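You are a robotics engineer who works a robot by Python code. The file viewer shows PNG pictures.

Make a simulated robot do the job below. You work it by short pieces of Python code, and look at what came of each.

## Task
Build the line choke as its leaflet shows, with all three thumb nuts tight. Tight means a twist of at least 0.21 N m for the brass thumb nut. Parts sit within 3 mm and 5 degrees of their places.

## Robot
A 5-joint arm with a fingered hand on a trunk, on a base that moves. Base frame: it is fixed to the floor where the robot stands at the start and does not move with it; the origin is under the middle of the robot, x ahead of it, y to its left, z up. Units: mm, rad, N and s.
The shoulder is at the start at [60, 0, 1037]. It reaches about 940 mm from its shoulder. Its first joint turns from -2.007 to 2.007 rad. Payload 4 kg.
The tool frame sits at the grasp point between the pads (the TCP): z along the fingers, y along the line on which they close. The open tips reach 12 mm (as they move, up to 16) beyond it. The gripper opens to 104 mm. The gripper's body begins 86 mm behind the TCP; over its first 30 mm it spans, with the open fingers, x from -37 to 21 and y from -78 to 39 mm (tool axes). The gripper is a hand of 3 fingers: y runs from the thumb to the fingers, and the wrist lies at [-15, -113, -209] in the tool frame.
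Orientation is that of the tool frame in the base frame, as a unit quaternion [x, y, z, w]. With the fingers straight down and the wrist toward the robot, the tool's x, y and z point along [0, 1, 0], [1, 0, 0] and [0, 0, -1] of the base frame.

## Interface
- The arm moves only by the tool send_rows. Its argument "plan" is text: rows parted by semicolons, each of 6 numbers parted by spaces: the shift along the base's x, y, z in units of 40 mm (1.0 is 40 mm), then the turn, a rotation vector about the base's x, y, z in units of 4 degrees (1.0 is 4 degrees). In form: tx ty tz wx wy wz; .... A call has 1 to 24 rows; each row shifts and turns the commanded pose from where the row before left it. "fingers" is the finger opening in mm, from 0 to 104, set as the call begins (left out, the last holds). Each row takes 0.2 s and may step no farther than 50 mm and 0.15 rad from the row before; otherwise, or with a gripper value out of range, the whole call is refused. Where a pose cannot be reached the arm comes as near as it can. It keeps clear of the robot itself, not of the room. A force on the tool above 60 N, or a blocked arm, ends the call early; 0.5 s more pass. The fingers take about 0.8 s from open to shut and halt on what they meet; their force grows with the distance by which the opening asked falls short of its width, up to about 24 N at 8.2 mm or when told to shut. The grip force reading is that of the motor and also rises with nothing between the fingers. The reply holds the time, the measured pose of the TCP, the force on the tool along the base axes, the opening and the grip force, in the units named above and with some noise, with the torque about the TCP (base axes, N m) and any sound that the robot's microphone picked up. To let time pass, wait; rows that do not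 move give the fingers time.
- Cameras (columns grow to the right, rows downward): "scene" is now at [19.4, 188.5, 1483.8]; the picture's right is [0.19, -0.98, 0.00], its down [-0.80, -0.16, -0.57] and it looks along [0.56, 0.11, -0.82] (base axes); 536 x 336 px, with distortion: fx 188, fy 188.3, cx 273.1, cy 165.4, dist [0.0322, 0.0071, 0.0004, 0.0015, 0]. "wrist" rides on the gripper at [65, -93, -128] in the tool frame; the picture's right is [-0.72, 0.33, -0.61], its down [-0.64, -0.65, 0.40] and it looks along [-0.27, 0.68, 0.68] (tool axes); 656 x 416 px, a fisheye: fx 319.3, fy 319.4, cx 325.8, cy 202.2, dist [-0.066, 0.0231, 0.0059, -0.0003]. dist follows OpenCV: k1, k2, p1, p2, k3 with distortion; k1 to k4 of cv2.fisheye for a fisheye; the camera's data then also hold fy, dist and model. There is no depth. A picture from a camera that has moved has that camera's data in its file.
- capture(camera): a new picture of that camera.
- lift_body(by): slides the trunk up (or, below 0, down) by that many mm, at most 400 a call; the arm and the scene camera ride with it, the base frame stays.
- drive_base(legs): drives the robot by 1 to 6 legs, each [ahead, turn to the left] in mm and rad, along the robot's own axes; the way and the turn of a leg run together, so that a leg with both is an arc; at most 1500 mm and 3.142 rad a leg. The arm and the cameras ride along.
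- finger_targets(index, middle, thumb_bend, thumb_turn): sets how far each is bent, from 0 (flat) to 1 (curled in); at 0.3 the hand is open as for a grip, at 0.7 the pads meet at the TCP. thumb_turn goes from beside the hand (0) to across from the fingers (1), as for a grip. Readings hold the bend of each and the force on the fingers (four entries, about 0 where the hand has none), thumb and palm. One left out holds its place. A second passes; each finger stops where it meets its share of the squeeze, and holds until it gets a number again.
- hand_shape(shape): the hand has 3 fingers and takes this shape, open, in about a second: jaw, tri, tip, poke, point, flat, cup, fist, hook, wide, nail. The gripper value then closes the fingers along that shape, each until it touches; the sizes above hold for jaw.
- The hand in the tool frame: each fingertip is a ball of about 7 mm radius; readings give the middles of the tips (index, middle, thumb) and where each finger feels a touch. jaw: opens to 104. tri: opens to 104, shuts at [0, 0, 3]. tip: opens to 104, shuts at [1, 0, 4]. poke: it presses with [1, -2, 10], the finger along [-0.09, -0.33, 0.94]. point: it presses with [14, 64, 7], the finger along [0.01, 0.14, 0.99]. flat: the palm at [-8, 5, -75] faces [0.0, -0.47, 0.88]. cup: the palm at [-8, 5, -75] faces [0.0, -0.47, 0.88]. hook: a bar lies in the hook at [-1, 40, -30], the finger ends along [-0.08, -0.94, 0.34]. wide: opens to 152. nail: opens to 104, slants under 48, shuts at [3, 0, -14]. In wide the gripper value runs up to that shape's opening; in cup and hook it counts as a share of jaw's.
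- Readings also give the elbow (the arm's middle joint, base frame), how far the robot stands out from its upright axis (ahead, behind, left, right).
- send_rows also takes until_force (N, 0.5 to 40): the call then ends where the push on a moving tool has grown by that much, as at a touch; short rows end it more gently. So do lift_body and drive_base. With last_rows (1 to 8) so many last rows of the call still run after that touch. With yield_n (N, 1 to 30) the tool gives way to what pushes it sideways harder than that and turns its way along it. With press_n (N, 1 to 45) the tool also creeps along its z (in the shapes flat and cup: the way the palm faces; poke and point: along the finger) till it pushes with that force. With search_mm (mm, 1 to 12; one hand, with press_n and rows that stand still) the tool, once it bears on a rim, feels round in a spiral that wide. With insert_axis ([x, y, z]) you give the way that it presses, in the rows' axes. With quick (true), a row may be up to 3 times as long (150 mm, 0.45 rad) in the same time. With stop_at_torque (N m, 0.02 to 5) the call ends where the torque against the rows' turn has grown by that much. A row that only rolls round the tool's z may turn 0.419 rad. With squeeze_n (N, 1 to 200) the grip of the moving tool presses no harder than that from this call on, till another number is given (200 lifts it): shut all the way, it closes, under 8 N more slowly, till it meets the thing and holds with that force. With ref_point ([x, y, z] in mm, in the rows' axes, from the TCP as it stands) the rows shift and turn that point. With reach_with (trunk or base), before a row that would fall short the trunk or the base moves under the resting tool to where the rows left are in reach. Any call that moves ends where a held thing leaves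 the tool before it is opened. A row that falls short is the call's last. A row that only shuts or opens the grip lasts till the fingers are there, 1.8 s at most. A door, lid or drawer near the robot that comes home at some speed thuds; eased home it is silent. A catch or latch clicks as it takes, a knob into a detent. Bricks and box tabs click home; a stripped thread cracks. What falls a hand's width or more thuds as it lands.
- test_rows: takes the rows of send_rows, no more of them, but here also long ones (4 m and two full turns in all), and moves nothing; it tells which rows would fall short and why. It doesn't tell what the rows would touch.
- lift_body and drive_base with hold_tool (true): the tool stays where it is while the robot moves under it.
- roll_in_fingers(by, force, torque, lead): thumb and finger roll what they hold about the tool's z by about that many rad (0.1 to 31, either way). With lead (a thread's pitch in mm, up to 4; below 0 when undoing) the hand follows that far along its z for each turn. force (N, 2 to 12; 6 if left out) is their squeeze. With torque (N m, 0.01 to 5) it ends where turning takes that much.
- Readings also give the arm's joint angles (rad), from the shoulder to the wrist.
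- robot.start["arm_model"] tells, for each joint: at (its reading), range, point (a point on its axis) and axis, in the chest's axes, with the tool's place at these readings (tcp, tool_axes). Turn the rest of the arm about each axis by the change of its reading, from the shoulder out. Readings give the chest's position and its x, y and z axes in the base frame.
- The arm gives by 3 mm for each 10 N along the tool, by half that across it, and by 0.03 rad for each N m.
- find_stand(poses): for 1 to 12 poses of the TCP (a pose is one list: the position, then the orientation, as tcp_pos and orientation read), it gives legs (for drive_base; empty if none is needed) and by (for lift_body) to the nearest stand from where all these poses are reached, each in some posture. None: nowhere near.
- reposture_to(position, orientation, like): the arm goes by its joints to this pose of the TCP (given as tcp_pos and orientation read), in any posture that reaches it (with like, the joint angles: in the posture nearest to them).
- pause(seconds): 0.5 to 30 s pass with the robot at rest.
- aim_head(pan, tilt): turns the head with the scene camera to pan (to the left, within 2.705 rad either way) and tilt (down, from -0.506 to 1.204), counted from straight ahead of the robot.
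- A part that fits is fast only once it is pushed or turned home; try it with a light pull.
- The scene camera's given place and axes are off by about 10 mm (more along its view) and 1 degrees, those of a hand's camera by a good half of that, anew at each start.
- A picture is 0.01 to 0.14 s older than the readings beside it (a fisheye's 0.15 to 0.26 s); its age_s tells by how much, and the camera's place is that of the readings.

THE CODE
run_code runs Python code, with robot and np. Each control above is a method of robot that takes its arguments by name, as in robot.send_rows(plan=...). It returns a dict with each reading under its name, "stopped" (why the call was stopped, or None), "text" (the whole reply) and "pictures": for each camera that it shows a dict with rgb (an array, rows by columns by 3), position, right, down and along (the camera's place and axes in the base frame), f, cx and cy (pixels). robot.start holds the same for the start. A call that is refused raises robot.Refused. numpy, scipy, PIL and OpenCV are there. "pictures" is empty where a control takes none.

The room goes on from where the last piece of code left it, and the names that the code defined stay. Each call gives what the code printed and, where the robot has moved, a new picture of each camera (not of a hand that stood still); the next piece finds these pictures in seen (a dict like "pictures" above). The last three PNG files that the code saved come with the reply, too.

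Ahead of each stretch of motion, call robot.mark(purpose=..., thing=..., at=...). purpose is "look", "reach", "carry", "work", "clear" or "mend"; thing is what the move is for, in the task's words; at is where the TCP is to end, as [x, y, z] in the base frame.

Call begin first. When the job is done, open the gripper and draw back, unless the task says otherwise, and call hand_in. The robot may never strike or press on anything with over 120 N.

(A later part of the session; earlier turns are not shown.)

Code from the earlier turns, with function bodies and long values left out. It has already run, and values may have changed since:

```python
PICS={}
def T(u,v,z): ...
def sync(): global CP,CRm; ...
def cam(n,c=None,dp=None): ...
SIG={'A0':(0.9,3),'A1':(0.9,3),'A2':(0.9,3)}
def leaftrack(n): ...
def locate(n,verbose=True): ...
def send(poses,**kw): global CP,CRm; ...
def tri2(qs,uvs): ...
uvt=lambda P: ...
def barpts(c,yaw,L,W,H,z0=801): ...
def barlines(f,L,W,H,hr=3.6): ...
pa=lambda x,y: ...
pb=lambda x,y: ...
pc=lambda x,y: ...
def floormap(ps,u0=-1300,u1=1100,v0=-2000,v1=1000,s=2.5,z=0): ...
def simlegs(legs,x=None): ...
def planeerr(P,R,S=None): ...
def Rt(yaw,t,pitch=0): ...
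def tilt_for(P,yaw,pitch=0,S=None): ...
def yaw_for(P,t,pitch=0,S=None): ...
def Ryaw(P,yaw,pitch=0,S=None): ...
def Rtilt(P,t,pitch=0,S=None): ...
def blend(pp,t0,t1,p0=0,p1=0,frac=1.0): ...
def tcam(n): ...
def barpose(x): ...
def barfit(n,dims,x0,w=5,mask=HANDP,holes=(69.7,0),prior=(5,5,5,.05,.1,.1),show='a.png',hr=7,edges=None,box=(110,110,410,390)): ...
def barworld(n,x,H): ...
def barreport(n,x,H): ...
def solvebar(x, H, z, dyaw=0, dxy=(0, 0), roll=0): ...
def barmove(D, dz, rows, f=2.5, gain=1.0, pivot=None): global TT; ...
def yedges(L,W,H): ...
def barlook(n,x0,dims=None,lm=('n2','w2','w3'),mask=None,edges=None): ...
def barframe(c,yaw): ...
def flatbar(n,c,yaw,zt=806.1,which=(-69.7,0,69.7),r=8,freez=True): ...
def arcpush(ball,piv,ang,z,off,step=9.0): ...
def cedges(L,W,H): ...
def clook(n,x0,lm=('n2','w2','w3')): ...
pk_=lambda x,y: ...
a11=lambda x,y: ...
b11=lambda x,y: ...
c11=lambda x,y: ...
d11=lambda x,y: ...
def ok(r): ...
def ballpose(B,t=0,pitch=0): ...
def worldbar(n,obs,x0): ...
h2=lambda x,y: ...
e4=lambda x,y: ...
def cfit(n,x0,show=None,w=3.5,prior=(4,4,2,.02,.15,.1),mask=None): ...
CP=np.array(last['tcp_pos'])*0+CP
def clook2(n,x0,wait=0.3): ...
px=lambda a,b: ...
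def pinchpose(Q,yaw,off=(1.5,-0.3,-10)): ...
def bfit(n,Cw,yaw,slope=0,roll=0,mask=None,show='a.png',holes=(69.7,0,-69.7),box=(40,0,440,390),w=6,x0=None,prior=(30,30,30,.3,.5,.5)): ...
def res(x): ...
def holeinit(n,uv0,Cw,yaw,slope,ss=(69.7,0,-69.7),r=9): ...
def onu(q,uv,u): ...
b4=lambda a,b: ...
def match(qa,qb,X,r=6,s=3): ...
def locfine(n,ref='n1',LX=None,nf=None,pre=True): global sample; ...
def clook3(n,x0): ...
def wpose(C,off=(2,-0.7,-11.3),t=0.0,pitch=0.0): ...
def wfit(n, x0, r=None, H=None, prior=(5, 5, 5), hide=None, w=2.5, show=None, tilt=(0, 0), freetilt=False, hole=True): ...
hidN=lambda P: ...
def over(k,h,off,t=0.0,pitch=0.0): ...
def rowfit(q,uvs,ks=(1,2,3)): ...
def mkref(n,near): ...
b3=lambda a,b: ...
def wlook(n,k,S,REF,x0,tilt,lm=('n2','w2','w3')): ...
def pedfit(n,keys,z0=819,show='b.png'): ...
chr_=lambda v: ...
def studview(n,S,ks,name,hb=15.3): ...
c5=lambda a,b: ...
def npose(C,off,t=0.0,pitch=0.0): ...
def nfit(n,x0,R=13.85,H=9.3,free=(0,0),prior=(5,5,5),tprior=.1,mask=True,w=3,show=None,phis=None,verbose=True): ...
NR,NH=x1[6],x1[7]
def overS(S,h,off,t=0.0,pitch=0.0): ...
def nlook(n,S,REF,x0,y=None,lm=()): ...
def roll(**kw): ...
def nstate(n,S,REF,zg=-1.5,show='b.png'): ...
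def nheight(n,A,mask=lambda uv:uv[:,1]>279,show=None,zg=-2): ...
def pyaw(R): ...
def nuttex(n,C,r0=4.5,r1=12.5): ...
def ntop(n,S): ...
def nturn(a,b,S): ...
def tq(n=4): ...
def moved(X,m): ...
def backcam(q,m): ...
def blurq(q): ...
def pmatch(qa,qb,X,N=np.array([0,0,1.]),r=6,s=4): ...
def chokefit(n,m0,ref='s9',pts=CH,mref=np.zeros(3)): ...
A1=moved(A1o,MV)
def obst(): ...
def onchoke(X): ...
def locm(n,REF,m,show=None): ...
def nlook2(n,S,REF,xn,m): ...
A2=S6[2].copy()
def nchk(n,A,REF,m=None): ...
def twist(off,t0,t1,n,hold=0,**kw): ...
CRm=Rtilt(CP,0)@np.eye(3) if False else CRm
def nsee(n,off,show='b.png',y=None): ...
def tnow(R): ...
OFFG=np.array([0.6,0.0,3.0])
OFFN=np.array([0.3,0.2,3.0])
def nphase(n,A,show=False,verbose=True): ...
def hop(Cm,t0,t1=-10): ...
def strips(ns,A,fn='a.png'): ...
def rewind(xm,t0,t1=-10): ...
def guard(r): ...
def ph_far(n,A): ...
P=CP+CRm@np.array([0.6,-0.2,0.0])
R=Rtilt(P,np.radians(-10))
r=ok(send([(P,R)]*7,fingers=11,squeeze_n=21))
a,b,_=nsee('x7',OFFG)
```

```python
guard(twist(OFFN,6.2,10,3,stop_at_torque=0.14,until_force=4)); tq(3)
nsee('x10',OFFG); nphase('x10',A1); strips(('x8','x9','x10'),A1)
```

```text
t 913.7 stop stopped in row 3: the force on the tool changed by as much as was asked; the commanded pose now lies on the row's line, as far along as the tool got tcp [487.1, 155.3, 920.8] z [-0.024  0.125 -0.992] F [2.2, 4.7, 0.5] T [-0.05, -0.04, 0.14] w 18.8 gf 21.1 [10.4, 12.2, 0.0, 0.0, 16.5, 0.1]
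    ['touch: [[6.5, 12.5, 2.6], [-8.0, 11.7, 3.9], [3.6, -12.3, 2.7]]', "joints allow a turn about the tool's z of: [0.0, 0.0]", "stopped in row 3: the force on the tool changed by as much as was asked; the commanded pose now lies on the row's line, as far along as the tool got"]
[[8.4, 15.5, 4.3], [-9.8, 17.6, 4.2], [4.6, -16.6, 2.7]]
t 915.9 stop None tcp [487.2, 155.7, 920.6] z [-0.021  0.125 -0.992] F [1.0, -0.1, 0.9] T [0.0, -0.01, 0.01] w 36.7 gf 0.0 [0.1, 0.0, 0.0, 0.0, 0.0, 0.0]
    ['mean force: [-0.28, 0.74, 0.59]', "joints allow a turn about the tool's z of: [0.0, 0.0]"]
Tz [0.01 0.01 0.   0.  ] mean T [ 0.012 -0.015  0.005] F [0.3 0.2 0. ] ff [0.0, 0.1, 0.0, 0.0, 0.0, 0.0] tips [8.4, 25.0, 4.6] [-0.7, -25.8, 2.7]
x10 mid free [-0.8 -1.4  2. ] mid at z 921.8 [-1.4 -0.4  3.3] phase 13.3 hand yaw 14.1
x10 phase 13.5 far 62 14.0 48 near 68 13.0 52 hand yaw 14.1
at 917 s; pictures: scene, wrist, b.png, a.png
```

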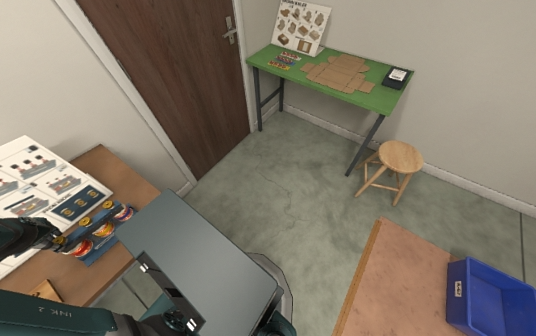

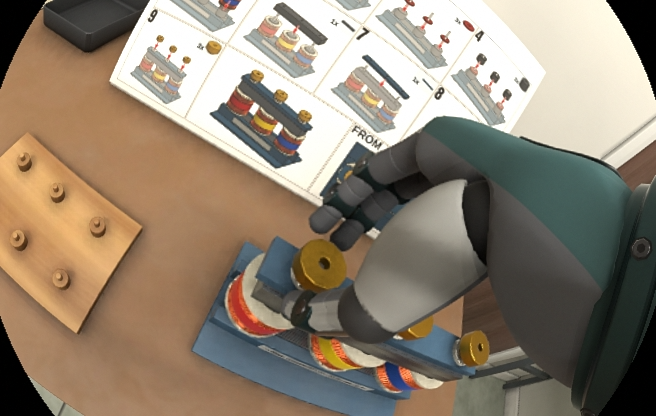

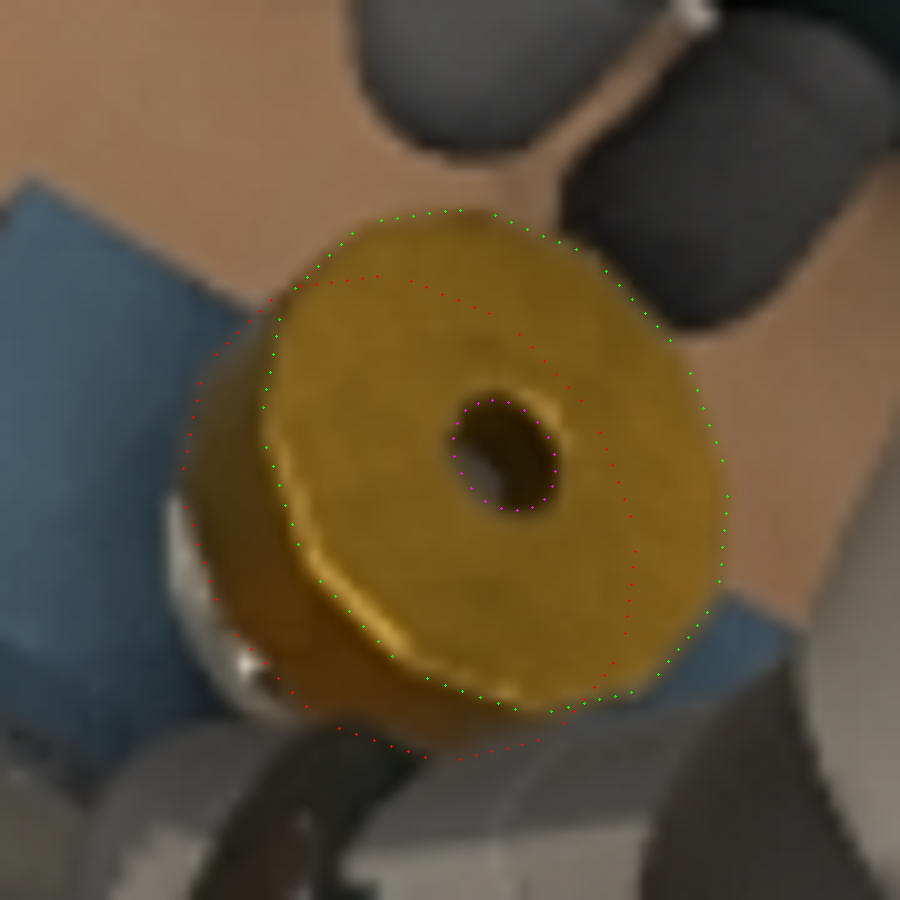

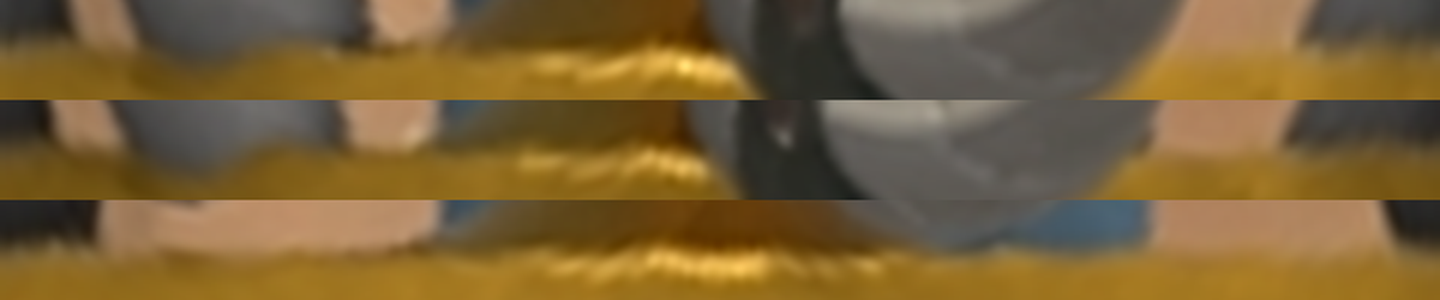

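```python
sync(); t0=tnow(CRm); print(t0)
robot.mark(purpose='work',thing='brass thumb nut',at=CP.tolist())
rewind((-0.8,-0.9,2.7),t0,-6)
a,b,_=nsee('x11',OFFG); nphase('x11',A1)
```

```text
7.280579318391837
t 919.0 stop None tcp [485.0, 153.0, 923.0] z [ 0.056 -0.081 -0.995] F [0.6, 0.2, -0.2] T [0.0, 0.03, 0.03] w 35.3 gf 0.0 [0.0, 0.0, 0.0, 0.1, 0.0, 0.0]
    ['mean force: [0.27, 0.38, -0.24]', "joints allow a turn about the tool's z of: [0.0, 0.0]"]
x11 mid free [ 2.7 -0.7  2.4] mid at z 921.8 [1.3 1.3 5.2] phase 12.1 hand yaw 32.2
x11 phase 13.0 far 23 16.0 11 near 74 13.0 55 hand yaw 32.2
at 919 s; pictures: scene, wrist, b.png
```

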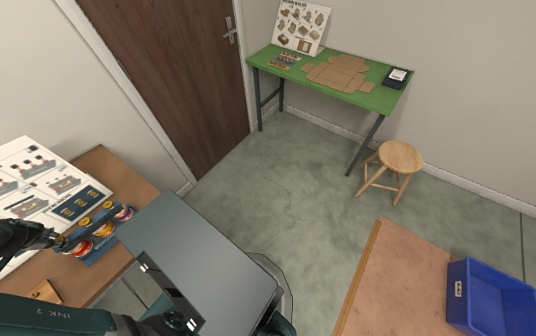

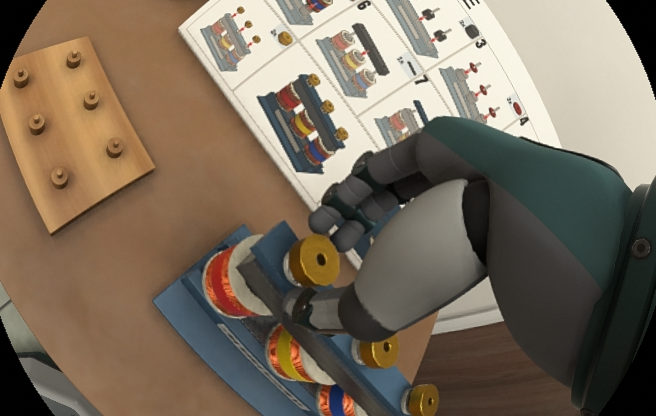

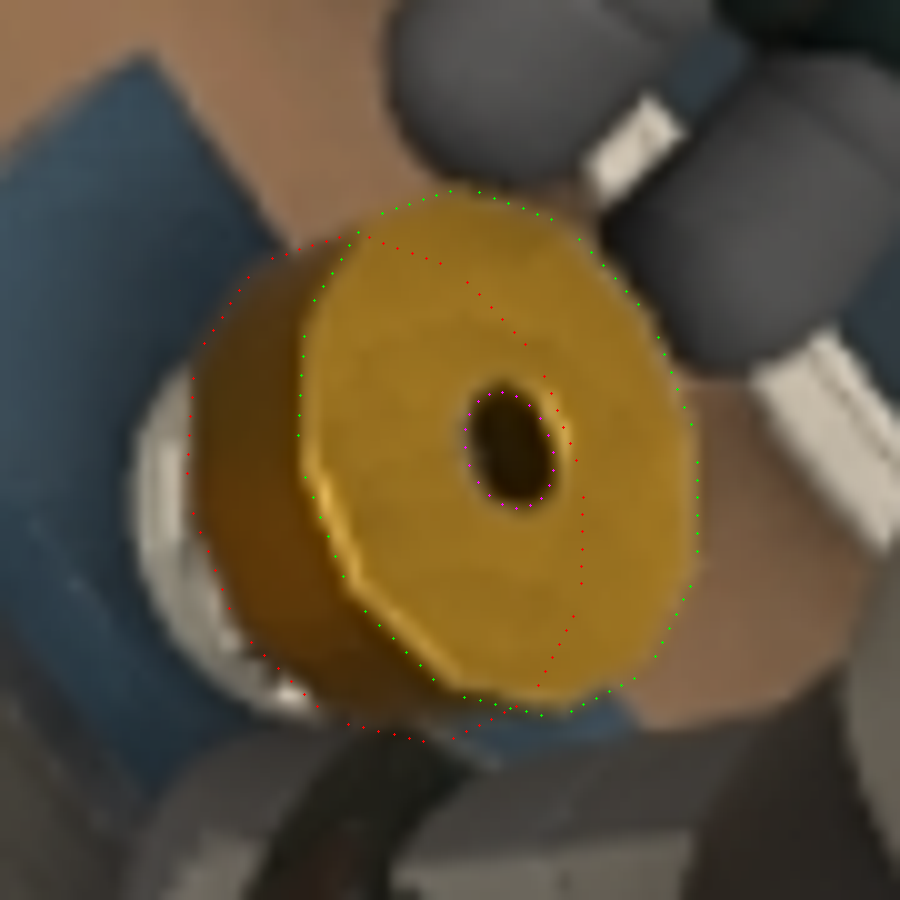

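```python
def nloc(n,A,again=True):
    SIG[n]=(1.5,4.0); leaftrack(n); locate(n); q=cam(n); up=q['R'].T@np.array([0,0,1.])
    x,N=nfit(n,q['R'].T@(np.r_[A[:2],921.8]-q['P']),NR,NH,prior=(3,3,3),tprior=.002,mask=lambda uv:uv[:,1]>281,w=4,verbose=False)
    d=q['R']@x[:3]+q['P']-q['position']; o=q['position']; Cz=o+d*(921.8-o[2])/d[2]; Ca=o+d*(((A[:2]-o[:2])@d[:2])/(d[:2]@d[:2]))
    mz=q['R'].T@(Cz-q['P'])-up*4.5; ma=q['R'].T@(Ca-q['P'])-up*4.5
    print(n,'P',uvt(q['P']),'CP',uvt(PICS[n]['CP']),'nut at z',uvt(Cz),'mid',mz.round(1),'on axis',uvt(Ca),'mid',ma.round(1)); return (mz+ma)/2
A1n=T(509.8,-9.3,916.5)
for n in ('x1','x6','x10','x11'): m=nloc(n,A1n)
```

```text
x1 79 dp [-0.524 -0.255  0.142  0.388 -0.123 -0.305] rms 0.08004970876688752
x1 P [509.4 -10.1 919.8] CP [509.8 -10.  920.3] nut at z [509.9  -9.1 921.8] mid [0.9 0.6 2.6] on axis [509.9  -9.1 921.8] mid [0.9 0.5 2.5]
x6 53 dp [-0.153  0.358  0.135  0.744  0.337  0.268] rms 0.09258657856130427
x6 P [509.8  -9.9 920.8] CP [511.3  -9.9 920.7] nut at z [509.9  -9.2 921.8] mid [1.3 0.3 3.3] on axis [509.9  -9.2 921.8] mid [1.3 0.3 3.3]
x10 93 dp [-0.385  0.873 -0.476  0.236 -0.175 -0.791] rms 0.10499393093446505
x10 P [510.8  -8.4 920.3] CP [511.2  -9.7 920.6] nut at z [510.1  -9.2 921.8] mid [-1.2 -0.7  2.9] on axis [509.9  -9.1 922. ] mid [-1.1 -0.8  2.7]
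x11 65 dp [ 0.861  0.556 -0.481 -1.517  0.006  0.022] rms 0.08058177951631859
x11 P [509.4 -10.5 922.1] CP [510.6 -10.  921. ] nut at z [510.   -9.2 921.8] mid [1.6 0.9 4.7] on axis [509.9  -9.1 922. ] mid [1.7 0.8 4.5]
at 919 s; pictures: none, as the robot has not moved
```

```python
P=CP+CRm@np.array([0.9,0.6,1.4]); R=Rtilt(P,np.radians(-6))
ok(send([(P,R)]))
r=ok(send([(P,R)]*6,fingers=10,squeeze_n=24)); print(r['fingertips'])
nsee('x12',OFFG); m=nloc('x12',A1n)
if np.linalg.norm(r['ft_force'])<4 and abs(m[0]-0.4)<1.4:
    guard(twist(OFFN,-6,1,4,stop_at_torque=0.29,until_force=5))
    nsee('x13',OFFG); nphase('x13',A1); nloc('x13',A1n); strips(('x10','x12','x13'),A1)
```

```text
t 919.6 stop None tcp [486.9, 155.6, 921.3] z [ 0.052 -0.079 -0.996] F [0.3, -0.2, 0.4] T [0.06, 0.01, 0.01] w 35.3 gf 0.0 [0.0, 0.0, 0.0, 0.1, 0.1, 0.0]
    ["joints allow a turn about the tool's z of: [0.0, 0.0]"]
t 921.4 stop None tcp [485.0, 154.5, 919.9] z [ 0.051 -0.081 -0.995] F [-2.5, -1.4, -0.6] T [0.01, 0.03, -0.04] w 19.3 gf 23.3 [10.1, 10.2, 0.0, 0.0, 23.0, 0.1]
    ['mean force: [-1.06, -0.92, 0.11]', 'touch: [[6.9, 13.2, 3.9], [-6.6, 13.2, 3.1], [-0.6, -12.3, 2.9]]', "joints allow a turn about the tool's z of: [0.0, 0.0]"]
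[[9.5, 17.2, 4.5], [-10.0, 16.8, 3.2], [-0.2, -17.4, 2.8]]
x12 mid free [0.3 0.8 3.6] mid at z 921.8 [0.8 0.1 2.6] phase 12.5 hand yaw 32.1
x12 65 dp [ 0.542  0.013  0.087 -0.519 -0.611 -0.214] rms 0.09576161201930765
x12 P [509.6  -9.3 920.1] CP [511.   -9.1 919.5] nut at z [509.7  -8.8 921.8] mid [0.8 0.2 2.7] on axis [510.   -8.9 921.5] mid [0.6 0.5 3.1]
t 922.7 stop None tcp [484.5, 155.0, 920.0] z [-0.012  0.018 -1.   ] F [0.3, 1.4, 0.2] T [-0.01, -0.06, 0.08] w 19.1 gf 24.0 [10.8, 12.9, 0.0, 0.1, 21.5, 0.1]
    ['touch: [[7.2, 13.0, 4.1], [-8.7, 12.7, 4.0], [-1.6, -11.9, 2.7]]', "joints allow a turn about the tool's z of: [0.0, 0.0]"]
[[8.9, 16.1, 4.5], [-10.0, 16.8, 3.2], [-1.3, -16.9, 1.5]]
Tz [0.08 0.13 0.12 0.17] mean T [-0.01  -0.055  0.125] F [ 0.4  1.6 -0.1] ff [11.5, 12.3, 0.1, 0.0, 21.7, 0.1] tips [8.9, 16.1, 4.5] [-1.3, -16.9, 1.5]
x13 mid free [-0.2  0.5  2.6] mid at z 921.8 [ 0.2 -0.   1.9] phase 14.0 hand yaw 22.5
x13 phase 5.5 far 16 0.0 0 near 52 5.5 26 hand yaw 22.5
x13 76 dp [ 0.544 -0.027  0.503 -0.268 -1.15  -0.144] rms 0.07310428609256478
x13 P [509.2  -8.9 919.7] CP [511.   -9.4 919.5] nut at z [509.6  -8.9 921.8] mid [-0.1  0.3  2.3] on axis [509.9  -9.1 921.3] mid [-0.3  0.7  2.8]
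at 924 s; pictures: scene, wrist, b.png, a.png
```

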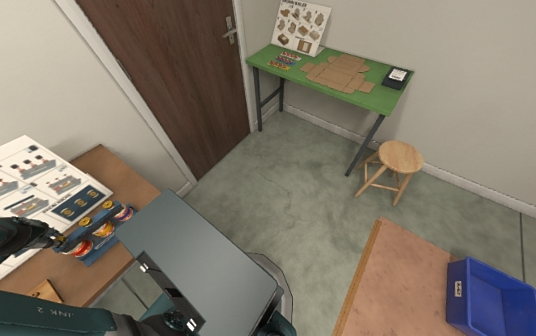

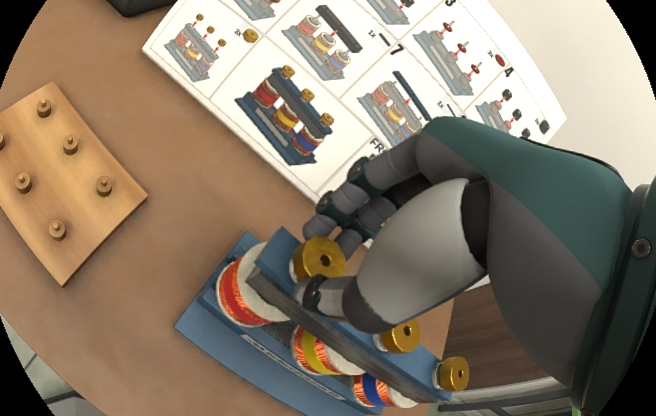

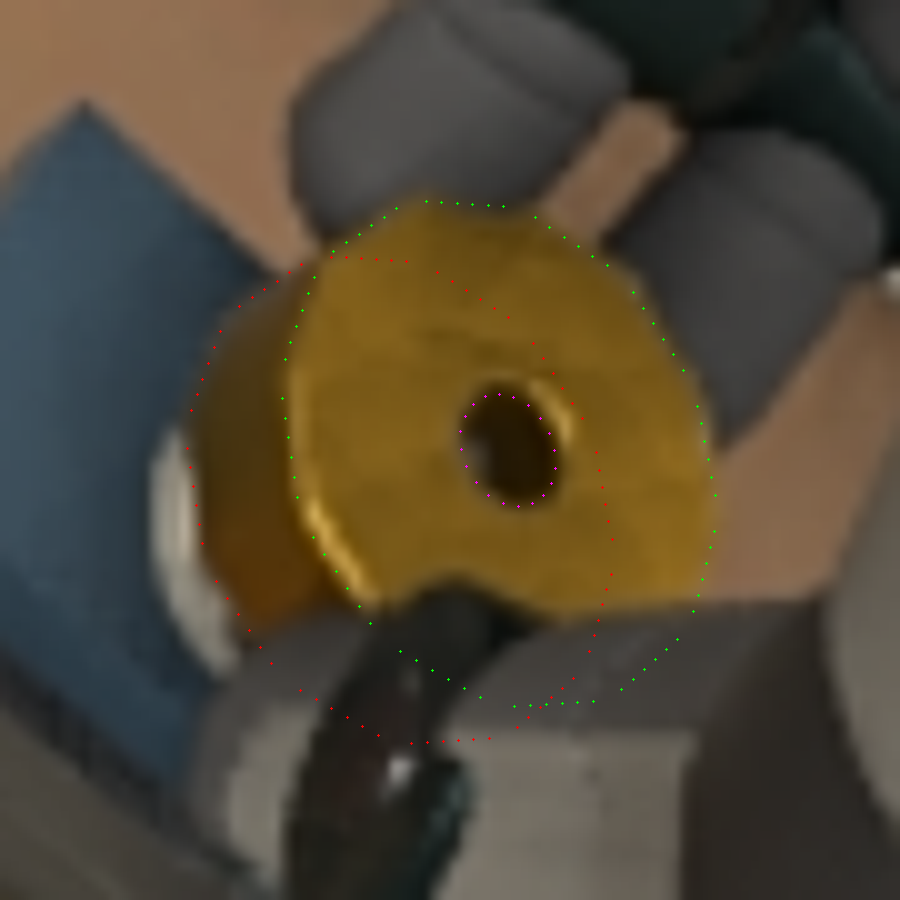

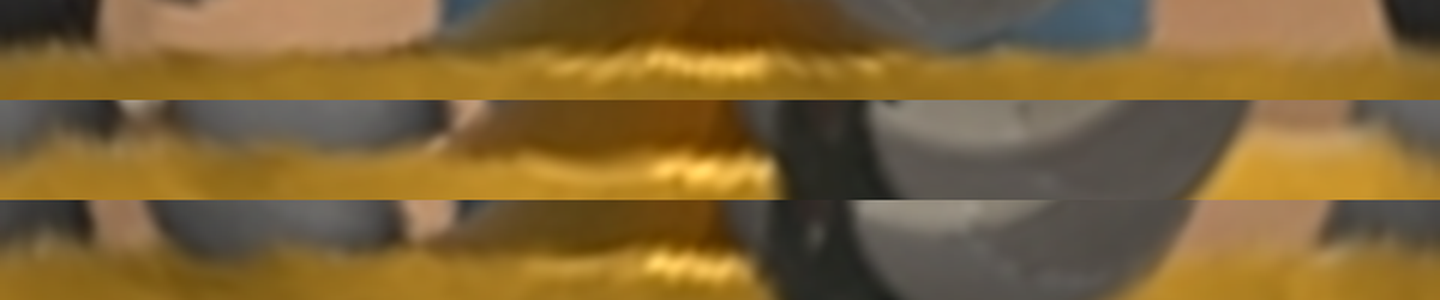

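```python
Cn=CP+CRm@(OFFN+[-0.3,0,0])
guard(send([npose(Cn,OFFN,np.radians(t)) for t in (2.5,4,5)],stop_at_torque=0.18,until_force=4))
nsee('x14',OFFG); nphase('x14',A1); nloc('x14',A1n); strips(('x10','x13','x14'),A1)
```

```text
t 925.9 stop None tcp [484.8, 154.7, 919.8] z [-0.028  0.086 -0.996] F [0.3, 2.0, -0.4] T [-0.04, -0.04, 0.24] w 18.5 gf 23.9 [14.6, 12.4, 0.0, 0.1, 23.3, 0.0]
    ['touch: [[5.7, 12.3, 4.6], [-8.1, 12.6, 3.8], [-0.9, -12.5, 1.7]]', "joints allow a turn about the tool's z of: [0.0, 0.0]"]
[[8.9, 16.1, 4.5], [-9.4, 17.5, 2.2], [-1.3, -16.9, 1.5]]
Tz [0.24 0.27 0.25 0.22] mean T [-0.005 -0.08   0.245] F [ 0.3  1.9 -0.2] ff [15.1, 12.5, 0.0, 0.0, 23.5, 0.0] tips [8.9, 16.1, 4.5] [-0.6, -16.8, 1.9]
x14 mid free [0.1 1.  2.8] mid at z 921.8 [0.5 0.5 2.1] phase 8.6 hand yaw 17.0
x14 phase 9.5 far 17 0.0 0 near 40 9.5 26 hand yaw 17.0
x14 92 dp [ 0.371  0.131  0.099 -1.043 -1.361 -0.512] rms 0.10595720479449433
x14 P [509.2  -9.6 919.5] CP [511.   -9.9 919.4] nut at z [509.8  -9.  921.8] mid [0.4 0.6 2.2] on axis [509.9  -9.1 921.6] mid [0.3 0.7 2.4]
at 927 s; pictures: scene, wrist, b.png, a.png
```

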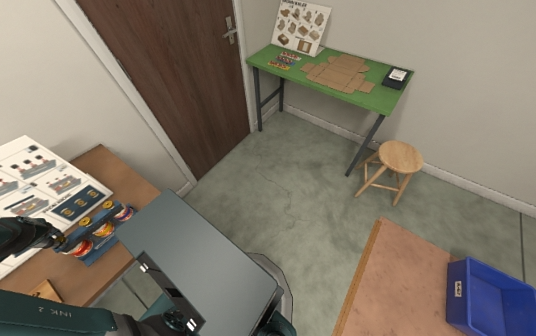

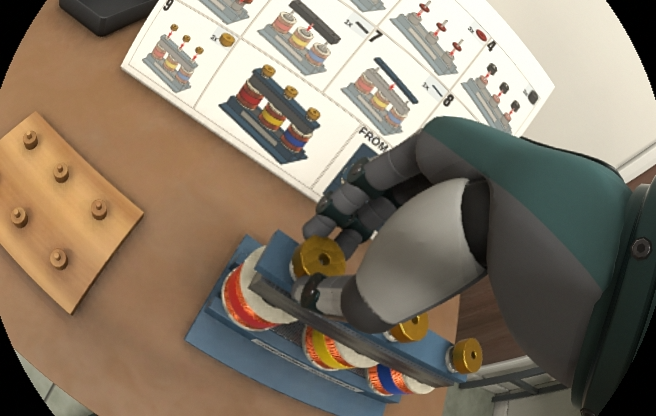

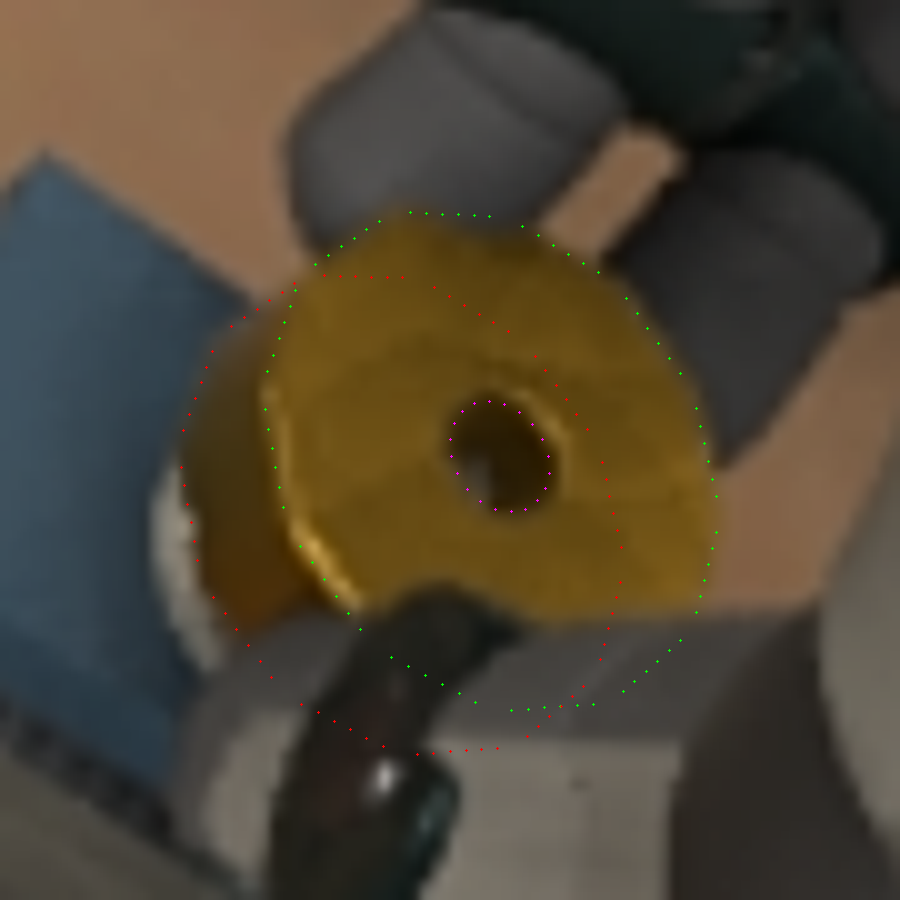

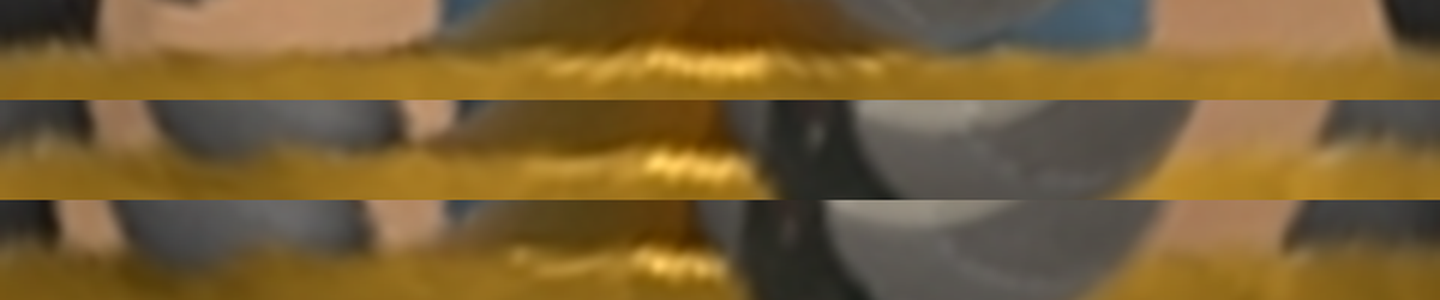

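```python
Cn=CP+CRm@(OFFN+[-0.2,0,0])
guard(send([npose(Cn,OFFN,np.radians(t)) for t in (6.1,7.2)],stop_at_torque=0.12,until_force=3.5))
nsee('x15',OFFG); nphase('x15',A1); nloc('x15',A1n); strips(('x10','x14','x15'),A1)
```

```text
t 928.4 stop None tcp [485.7, 153.7, 919.8] z [-0.034  0.121 -0.992] F [0.6, 2.9, 1.2] T [-0.01, -0.04, 0.26] w 18.5 gf 24.2 [16.1, 12.5, 0.1, 0.0, 22.5, 0.0]
    ['touch: [[7.1, 14.1, 4.1], [-7.1, 13.5, 3.1], [0.5, -11.6, 2.7]]', "joints allow a turn about the tool's z of: [0.0, 0.0]"]
[[8.3, 17.3, 4.4], [-9.4, 17.5, 2.2], [0.1, -16.4, 2.8]]
Tz [0.26 0.28 0.27 0.27] mean T [ 0.003 -0.06   0.27 ] F [0.4 3.6 0.6] ff [16.2, 12.4, 0.0, 0.0, 22.3, 0.0] tips [8.3, 17.3, 4.4] [0.1, -16.4, 2.8]
x15 mid free [1.  0.2 2. ] mid at z 921.8 [0.7 0.7 2.6] phase 5.2 hand yaw 13.7
x15 phase 7.0 far 16 0.0 0 near 36 7.0 26 hand yaw 13.7
x15 89 dp [-0.719 -0.065 -0.402 -0.102 -0.03  -0.284] rms 0.0803417276053834
x15 P [509.2 -10.2 919.4] CP [510.9 -10.2 919.4] nut at z [509.6  -9.1 921.8] mid [0.9 0.3 2.3] on axis [509.8  -9.2 921.4] mid [0.7 0.6 2.6]
at 930 s; pictures: scene, wrist, b.png, a.png
```

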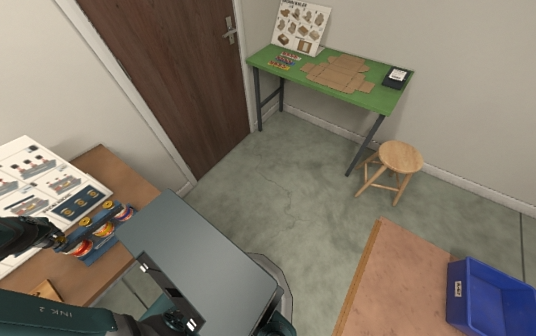

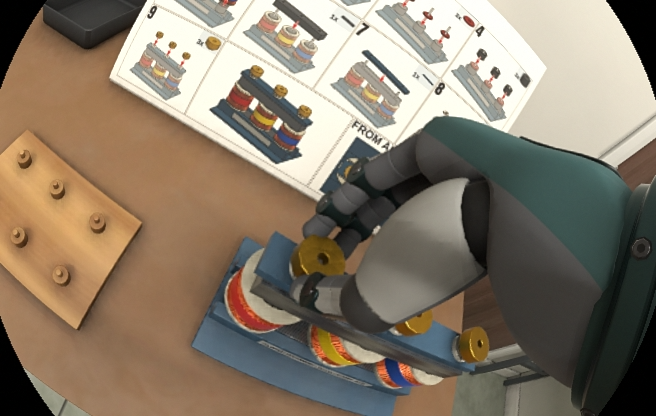

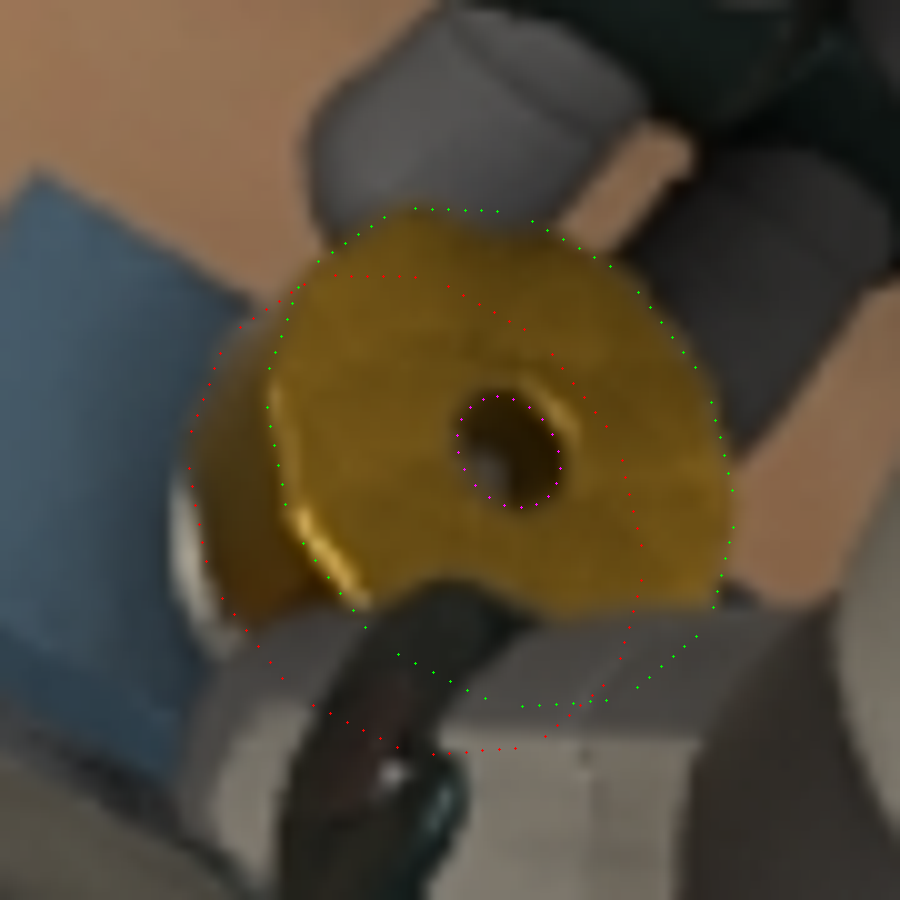

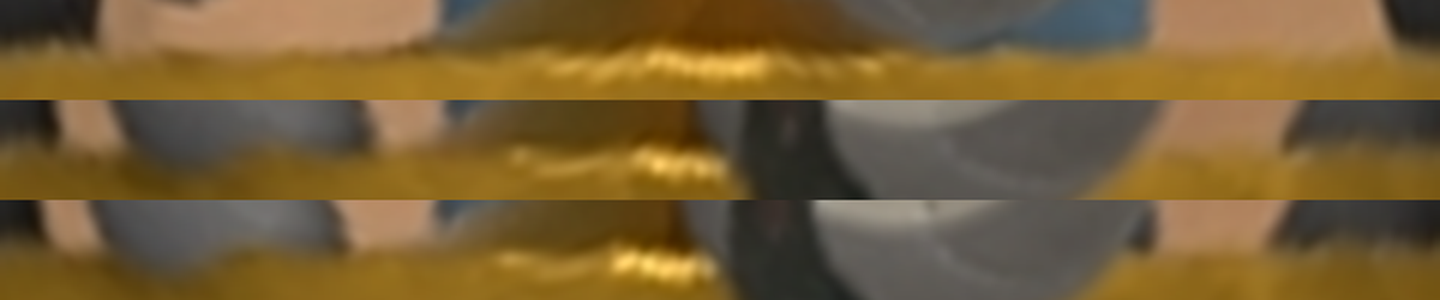

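```python
Cm1=CP+CRm@np.array([0.7,0.5,2.5]); Cm2=Cm1+T(-0.7,-69.9,0); print(uvt(Cm1),uvt(Cm2))
hop(Cm2+T(-0.4,-0.3,0),7.2,-1)
A2n=T(509.1,-79.1,916.5)
nsee('y1',OFFG); nphase('y1',A2); m=nloc('y1',A2n); print('nut1 phase',ph_far('y1',A1))
```

```text
[511.5  -9.3 917. ] [510.8 -79.2 917. ]
t 931.6 stop None tcp [485.6, 152.0, 919.9] z [-0.035  0.122 -0.992] F [-0.3, -0.2, 0.9] T [0.02, -0.01, -0.01] w 38.2 gf 0.0 [0.1, 0.0, 0.0, 0.0, 0.1, 0.0]
    ['mean force: [0.33, 1.0, 0.16]', "joints allow a turn about the tool's z of: [0.0, 0.0]"]
[[510.9, -10.2, 922.0], [510.9, -10.2, 928.4], [510.9, -10.6, 937.8], [510.9, -16.9, 944.0], [510.8, -26.3, 944.5], [510.7, -35.7, 944.6], [510.7, -45.1, 944.7], [510.6, -54.5, 944.8], [510.5, -63.9, 944.8], [510.5, -73.3, 944.6], [510.4, -79.6, 938.4], [510.4, -80.0, 929.0], [510.4, -80.0, 922.6], [510.4, -80.0, 920.0]]
t 934.9 stop None tcp [507.2, 88.4, 922.2] z [ 0.    -0.013 -1.   ] F [-0.1, -0.1, -0.2] T [0.0, 0.0, 0.02] w 38.2 gf 0.1 [0.0, 0.0, 0.0, 0.0, 0.0, 0.0]
    ['mean force: [-0.4, 0.18, -0.45]', "joints allow a turn about the tool's z of: [0.0, 0.0]"]
y1 mid free [ 1.6 -0.8  3.1] mid at z 921.8 [1.  0.1 4.3] phase 23.3 hand yaw 17.0
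y1 phase 24.0 far 47 25.0 42 near 75 23.0 64 hand yaw 17.0
y1 68 dp [ 0.486 -0.128 -0.357 -0.714 -0.121 -0.249] rms 0.10547851527841984
y1 P [509.1 -79.8 921.2] CP [510.4 -80.  920. ] nut at z [509.  -78.7 921.8] mid [ 1.2 -0.1  3.9] on axis [509.2 -78.9 921.4] mid [1.  0.1 4.3]
nut1 phase 4.0
at 935 s; pictures: scene, wrist, b.png
```

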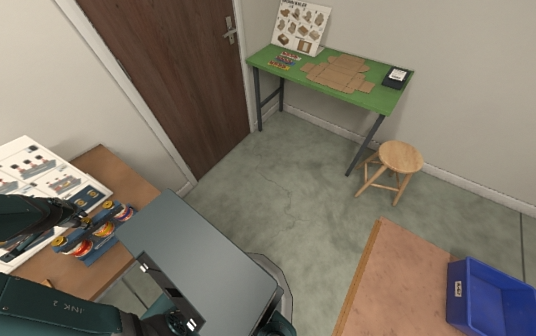

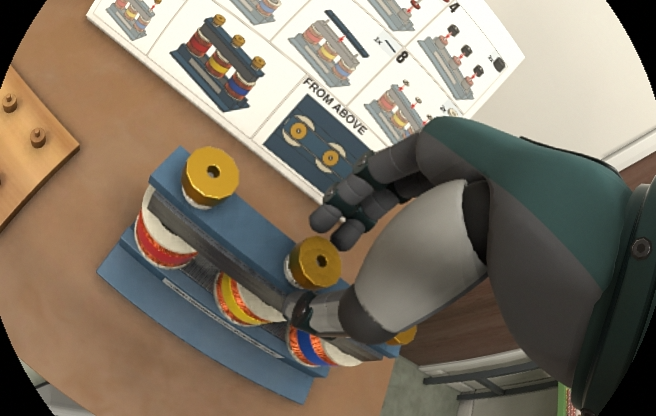

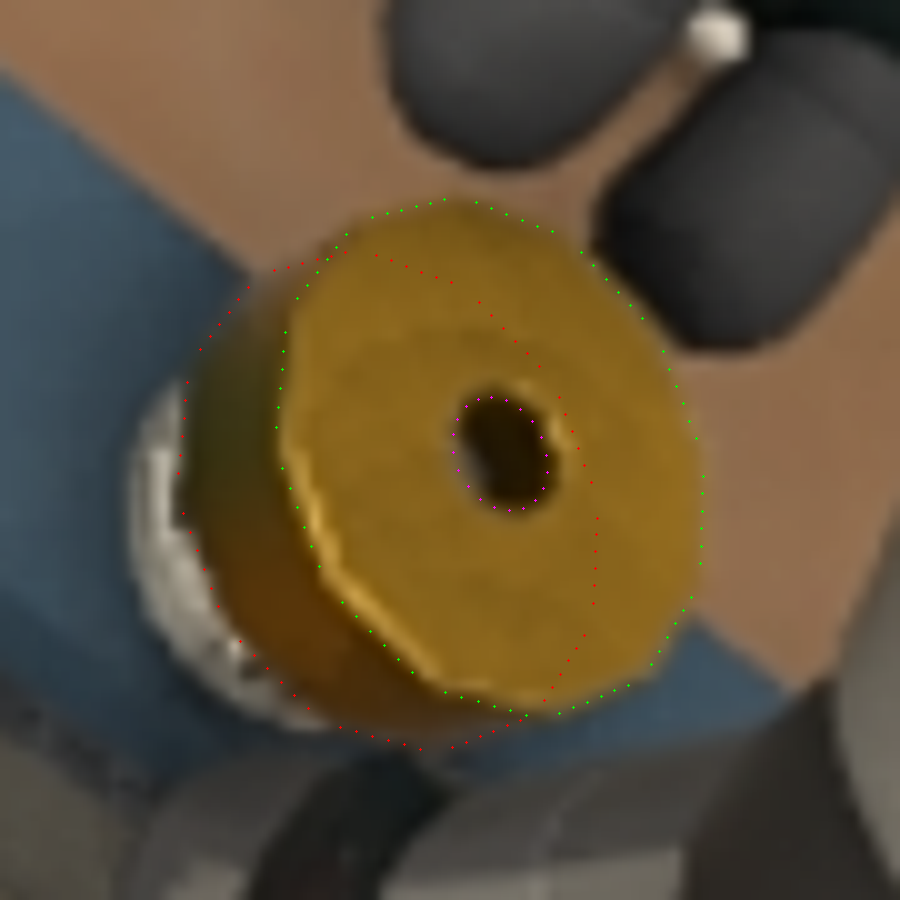

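```python
robot.mark(purpose='work',thing='brass thumb nut',at=CP.tolist())
P=CP+CRm@np.array([0.3,-0.1,0.8]); R=Rtilt(P,np.radians(-1))
r=ok(send([(P,R)]*7,fingers=10,squeeze_n=24)); print(r['fingertips'])
nsee('y2',OFFG); m=nloc('y2',A2n)
if np.linalg.norm(r['ft_force'])<4 and abs(m[0]-0.4)<1.4:
    Cn=CP+CRm@OFFN
    guard(send([npose(Cn-CRm[:,0]*0.05*(t+1),OFFN,np.radians(t)) for t in (0.8,2.6,4.4,6.2,8)],stop_at_torque=0.29,until_force=5))
    nsee('y3',OFFG); nphase('y3',A2); nloc('y3',A2n); strips(('w10','y1','y2','y3'),A2)
```

```text
t 936.4 stop None tcp [507.0, 86.9, 920.0] z [ 0.003 -0.012 -1.   ] F [-2.5, 0.0, 0.0] T [0.0, -0.02, -0.02] w 20.2 gf 24.4 [10.5, 9.6, 0.1, 0.0, 20.7, 0.0]
    ['mean force: [-0.67, -0.09, -0.08]', 'touch: [[7.4, 13.1, 3.9], [-6.3, 13.0, 2.6], [-0.2, -12.9, 1.2]]', "joints allow a turn about the tool's z of: [0.0, 0.0]"]
[[8.9, 16.7, 4.0], [-9.0, 15.5, 2.9], [0.0, -16.6, 2.4]]
y2 mid free [ 1.9 -0.5  1.5] mid at z 921.8 [1.5 0.2 2.4] phase 29.2 hand yaw 17.0
y2 67 dp [ 0.297  0.744 -0.196  0.612  0.762 -0.068] rms 0.10305348033071139
y2 P [508.7 -80.2 919.5] CP [510.3 -79.7 919.2] nut at z [508.8 -78.6 921.8] mid [1.6 0.  2.2] on axis [509.2 -78.9 921.2] mid [1.3 0.5 2.7]
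t 937.8 stop None tcp [506.6, 89.1, 919.3] z [-0.017  0.141 -0.99 ] F [-0.9, 3.8, 1.2] T [-0.08, -0.05, 0.15] w 19.6 gf 24.0 [11.3, 11.9, 0.1, 0.0, 21.0, 0.1]
    ['touch: [[7.1, 13.1, 3.1], [-7.1, 12.0, 3.7], [-3.0, -11.5, 1.6]]', "joints allow a turn about the tool's z of: [0.0, 0.0]"]
[[8.6, 15.6, 3.9], [-8.6, 16.4, 3.1], [-3.2, -16.8, 2.2]]
Tz [0.15 0.15 0.19 0.17] mean T [-0.042 -0.032  0.165] F [-0.2  3.7  0.8] ff [12.9, 11.8, 0.0, 0.0, 21.3, 0.0] tips [8.6, 15.6, 3.9] [-2.3, -16.9, 2.1]
y3 mid free [ 0.7 -0.1  2. ] mid at z 921.8 [0.4 0.4 2.6] phase 23.0 hand yaw 4.4
y3 phase 25.0 far 7 0.0 0 near 41 25.0 33 hand yaw 4.4
y3 74 dp [-0.051  0.059 -0.247 -1.593 -0.039  0.278] rms 0.09988562401147165
y3 P [508.4 -79.3 919.6] CP [510.1 -80.6 919.1] nut at z [508.8 -78.5 921.8] mid [0.5 0.2 2.4] on axis [509.2 -78.9 921. ] mid [0.1 0.7 3.2]
at 939 s; pictures: scene, wrist, b.png, a.png
```

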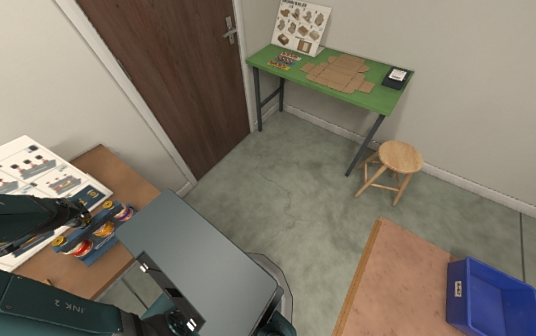

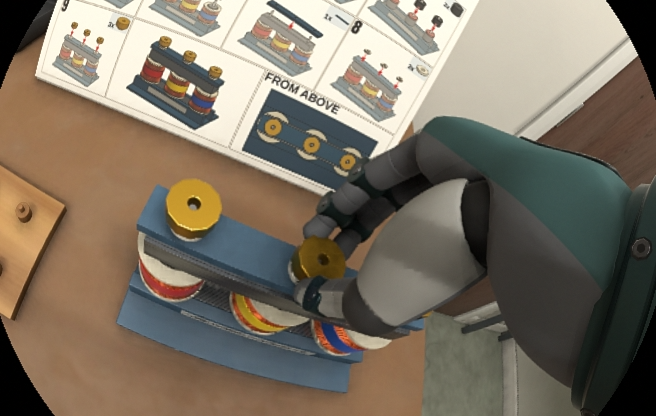

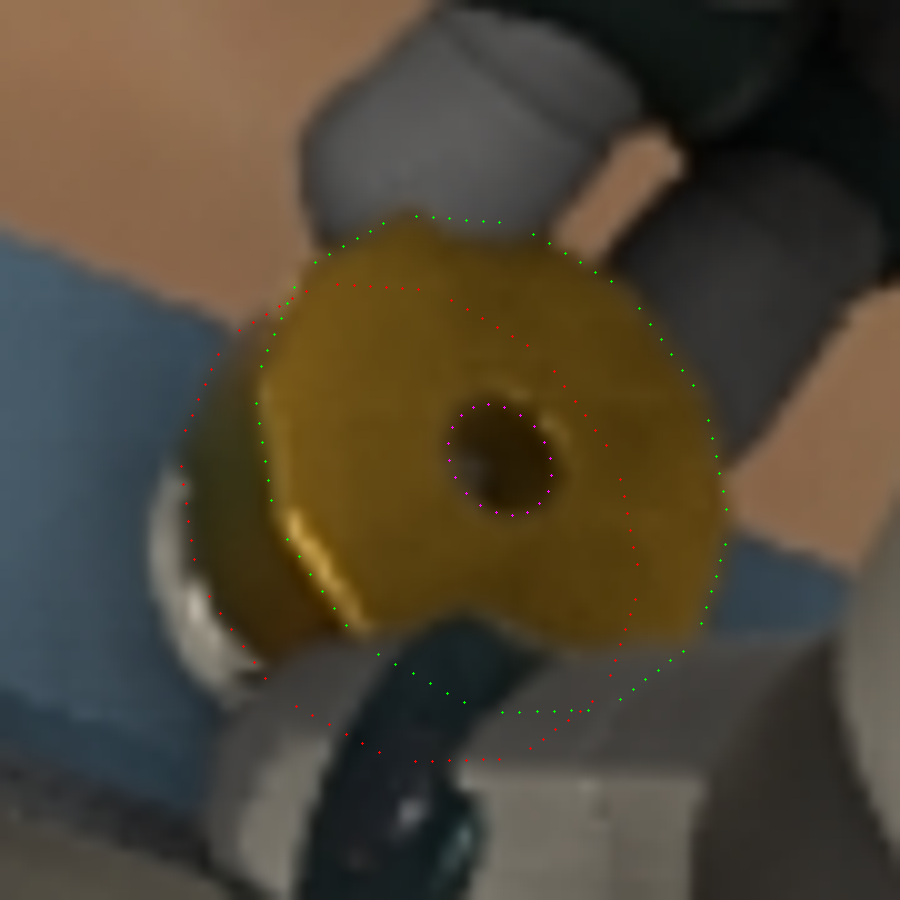

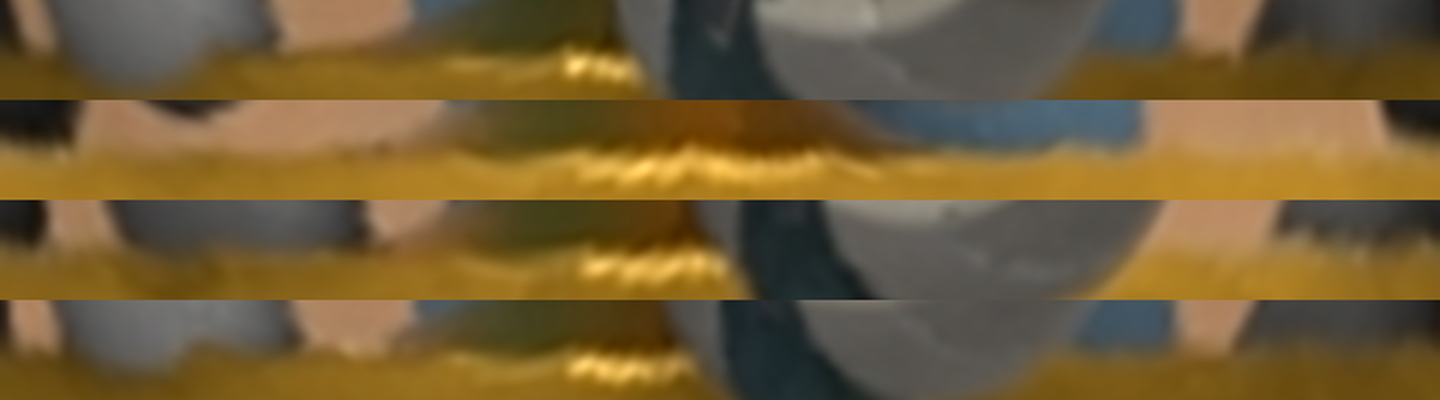

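```python
Cn=CP+CRm@OFFN
guard(send([npose(Cn,OFFN,np.radians(t)) for t in (9.3,10.6,11.7)],stop_at_torque=0.16,until_force=4))
nsee('y4',OFFG); nphase('y4',A2); nloc('y4',A2n); strips(('w10','y1','y3','y4'),A2)
```

```text
t 940.2 stop None tcp [506.6, 88.8, 919.3] z [-0.003  0.201 -0.98 ] F [1.4, 1.7, -0.1] T [-0.05, -0.04, 0.25] w 19.7 gf 23.5 [14.4, 12.4, 0.1, 0.1, 21.3, 0.1]
    ['touch: [[6.0, 12.6, 3.0], [-6.9, 12.4, 3.7], [-2.1, -11.0, 2.1]]', "joints allow a turn about the tool's z of: [0.0, 0.0]"]
[[9.1, 17.4, 3.9], [-8.6, 16.4, 3.1], [-2.3, -16.9, 2.1]]
Tz [0.25 0.25 0.26 0.25] mean T [-0.03  -0.042  0.252] F [ 1.   2.3 -0.4] ff [14.7, 11.2, 0.1, 0.1, 21.1, 0.1] tips [8.1, 17.3, 3.8] [-2.3, -16.9, 2.1]
y4 mid free [ 0.8 -0.2  1.8] mid at z 921.8 [ 0.7 -0.1  1.9] phase 16.7 hand yaw -0.5
y4 phase 14.5 far 3 0.0 0 near 35 14.5 26 hand yaw -0.5
y4 74 dp [-0.289 -0.535  0.106 -2.495 -1.03  -0.883] rms 0.09436019921825295
y4 P [508.3 -79.5 919.2] CP [510.  -80.7 919.1] nut at z [508.7 -78.4 921.8] mid [0.7 0.  2. ] on axis [509.3 -78.9 920.8] mid [0.3 0.7 3. ]
at 942 s; pictures: scene, wrist, b.png, a.png
```

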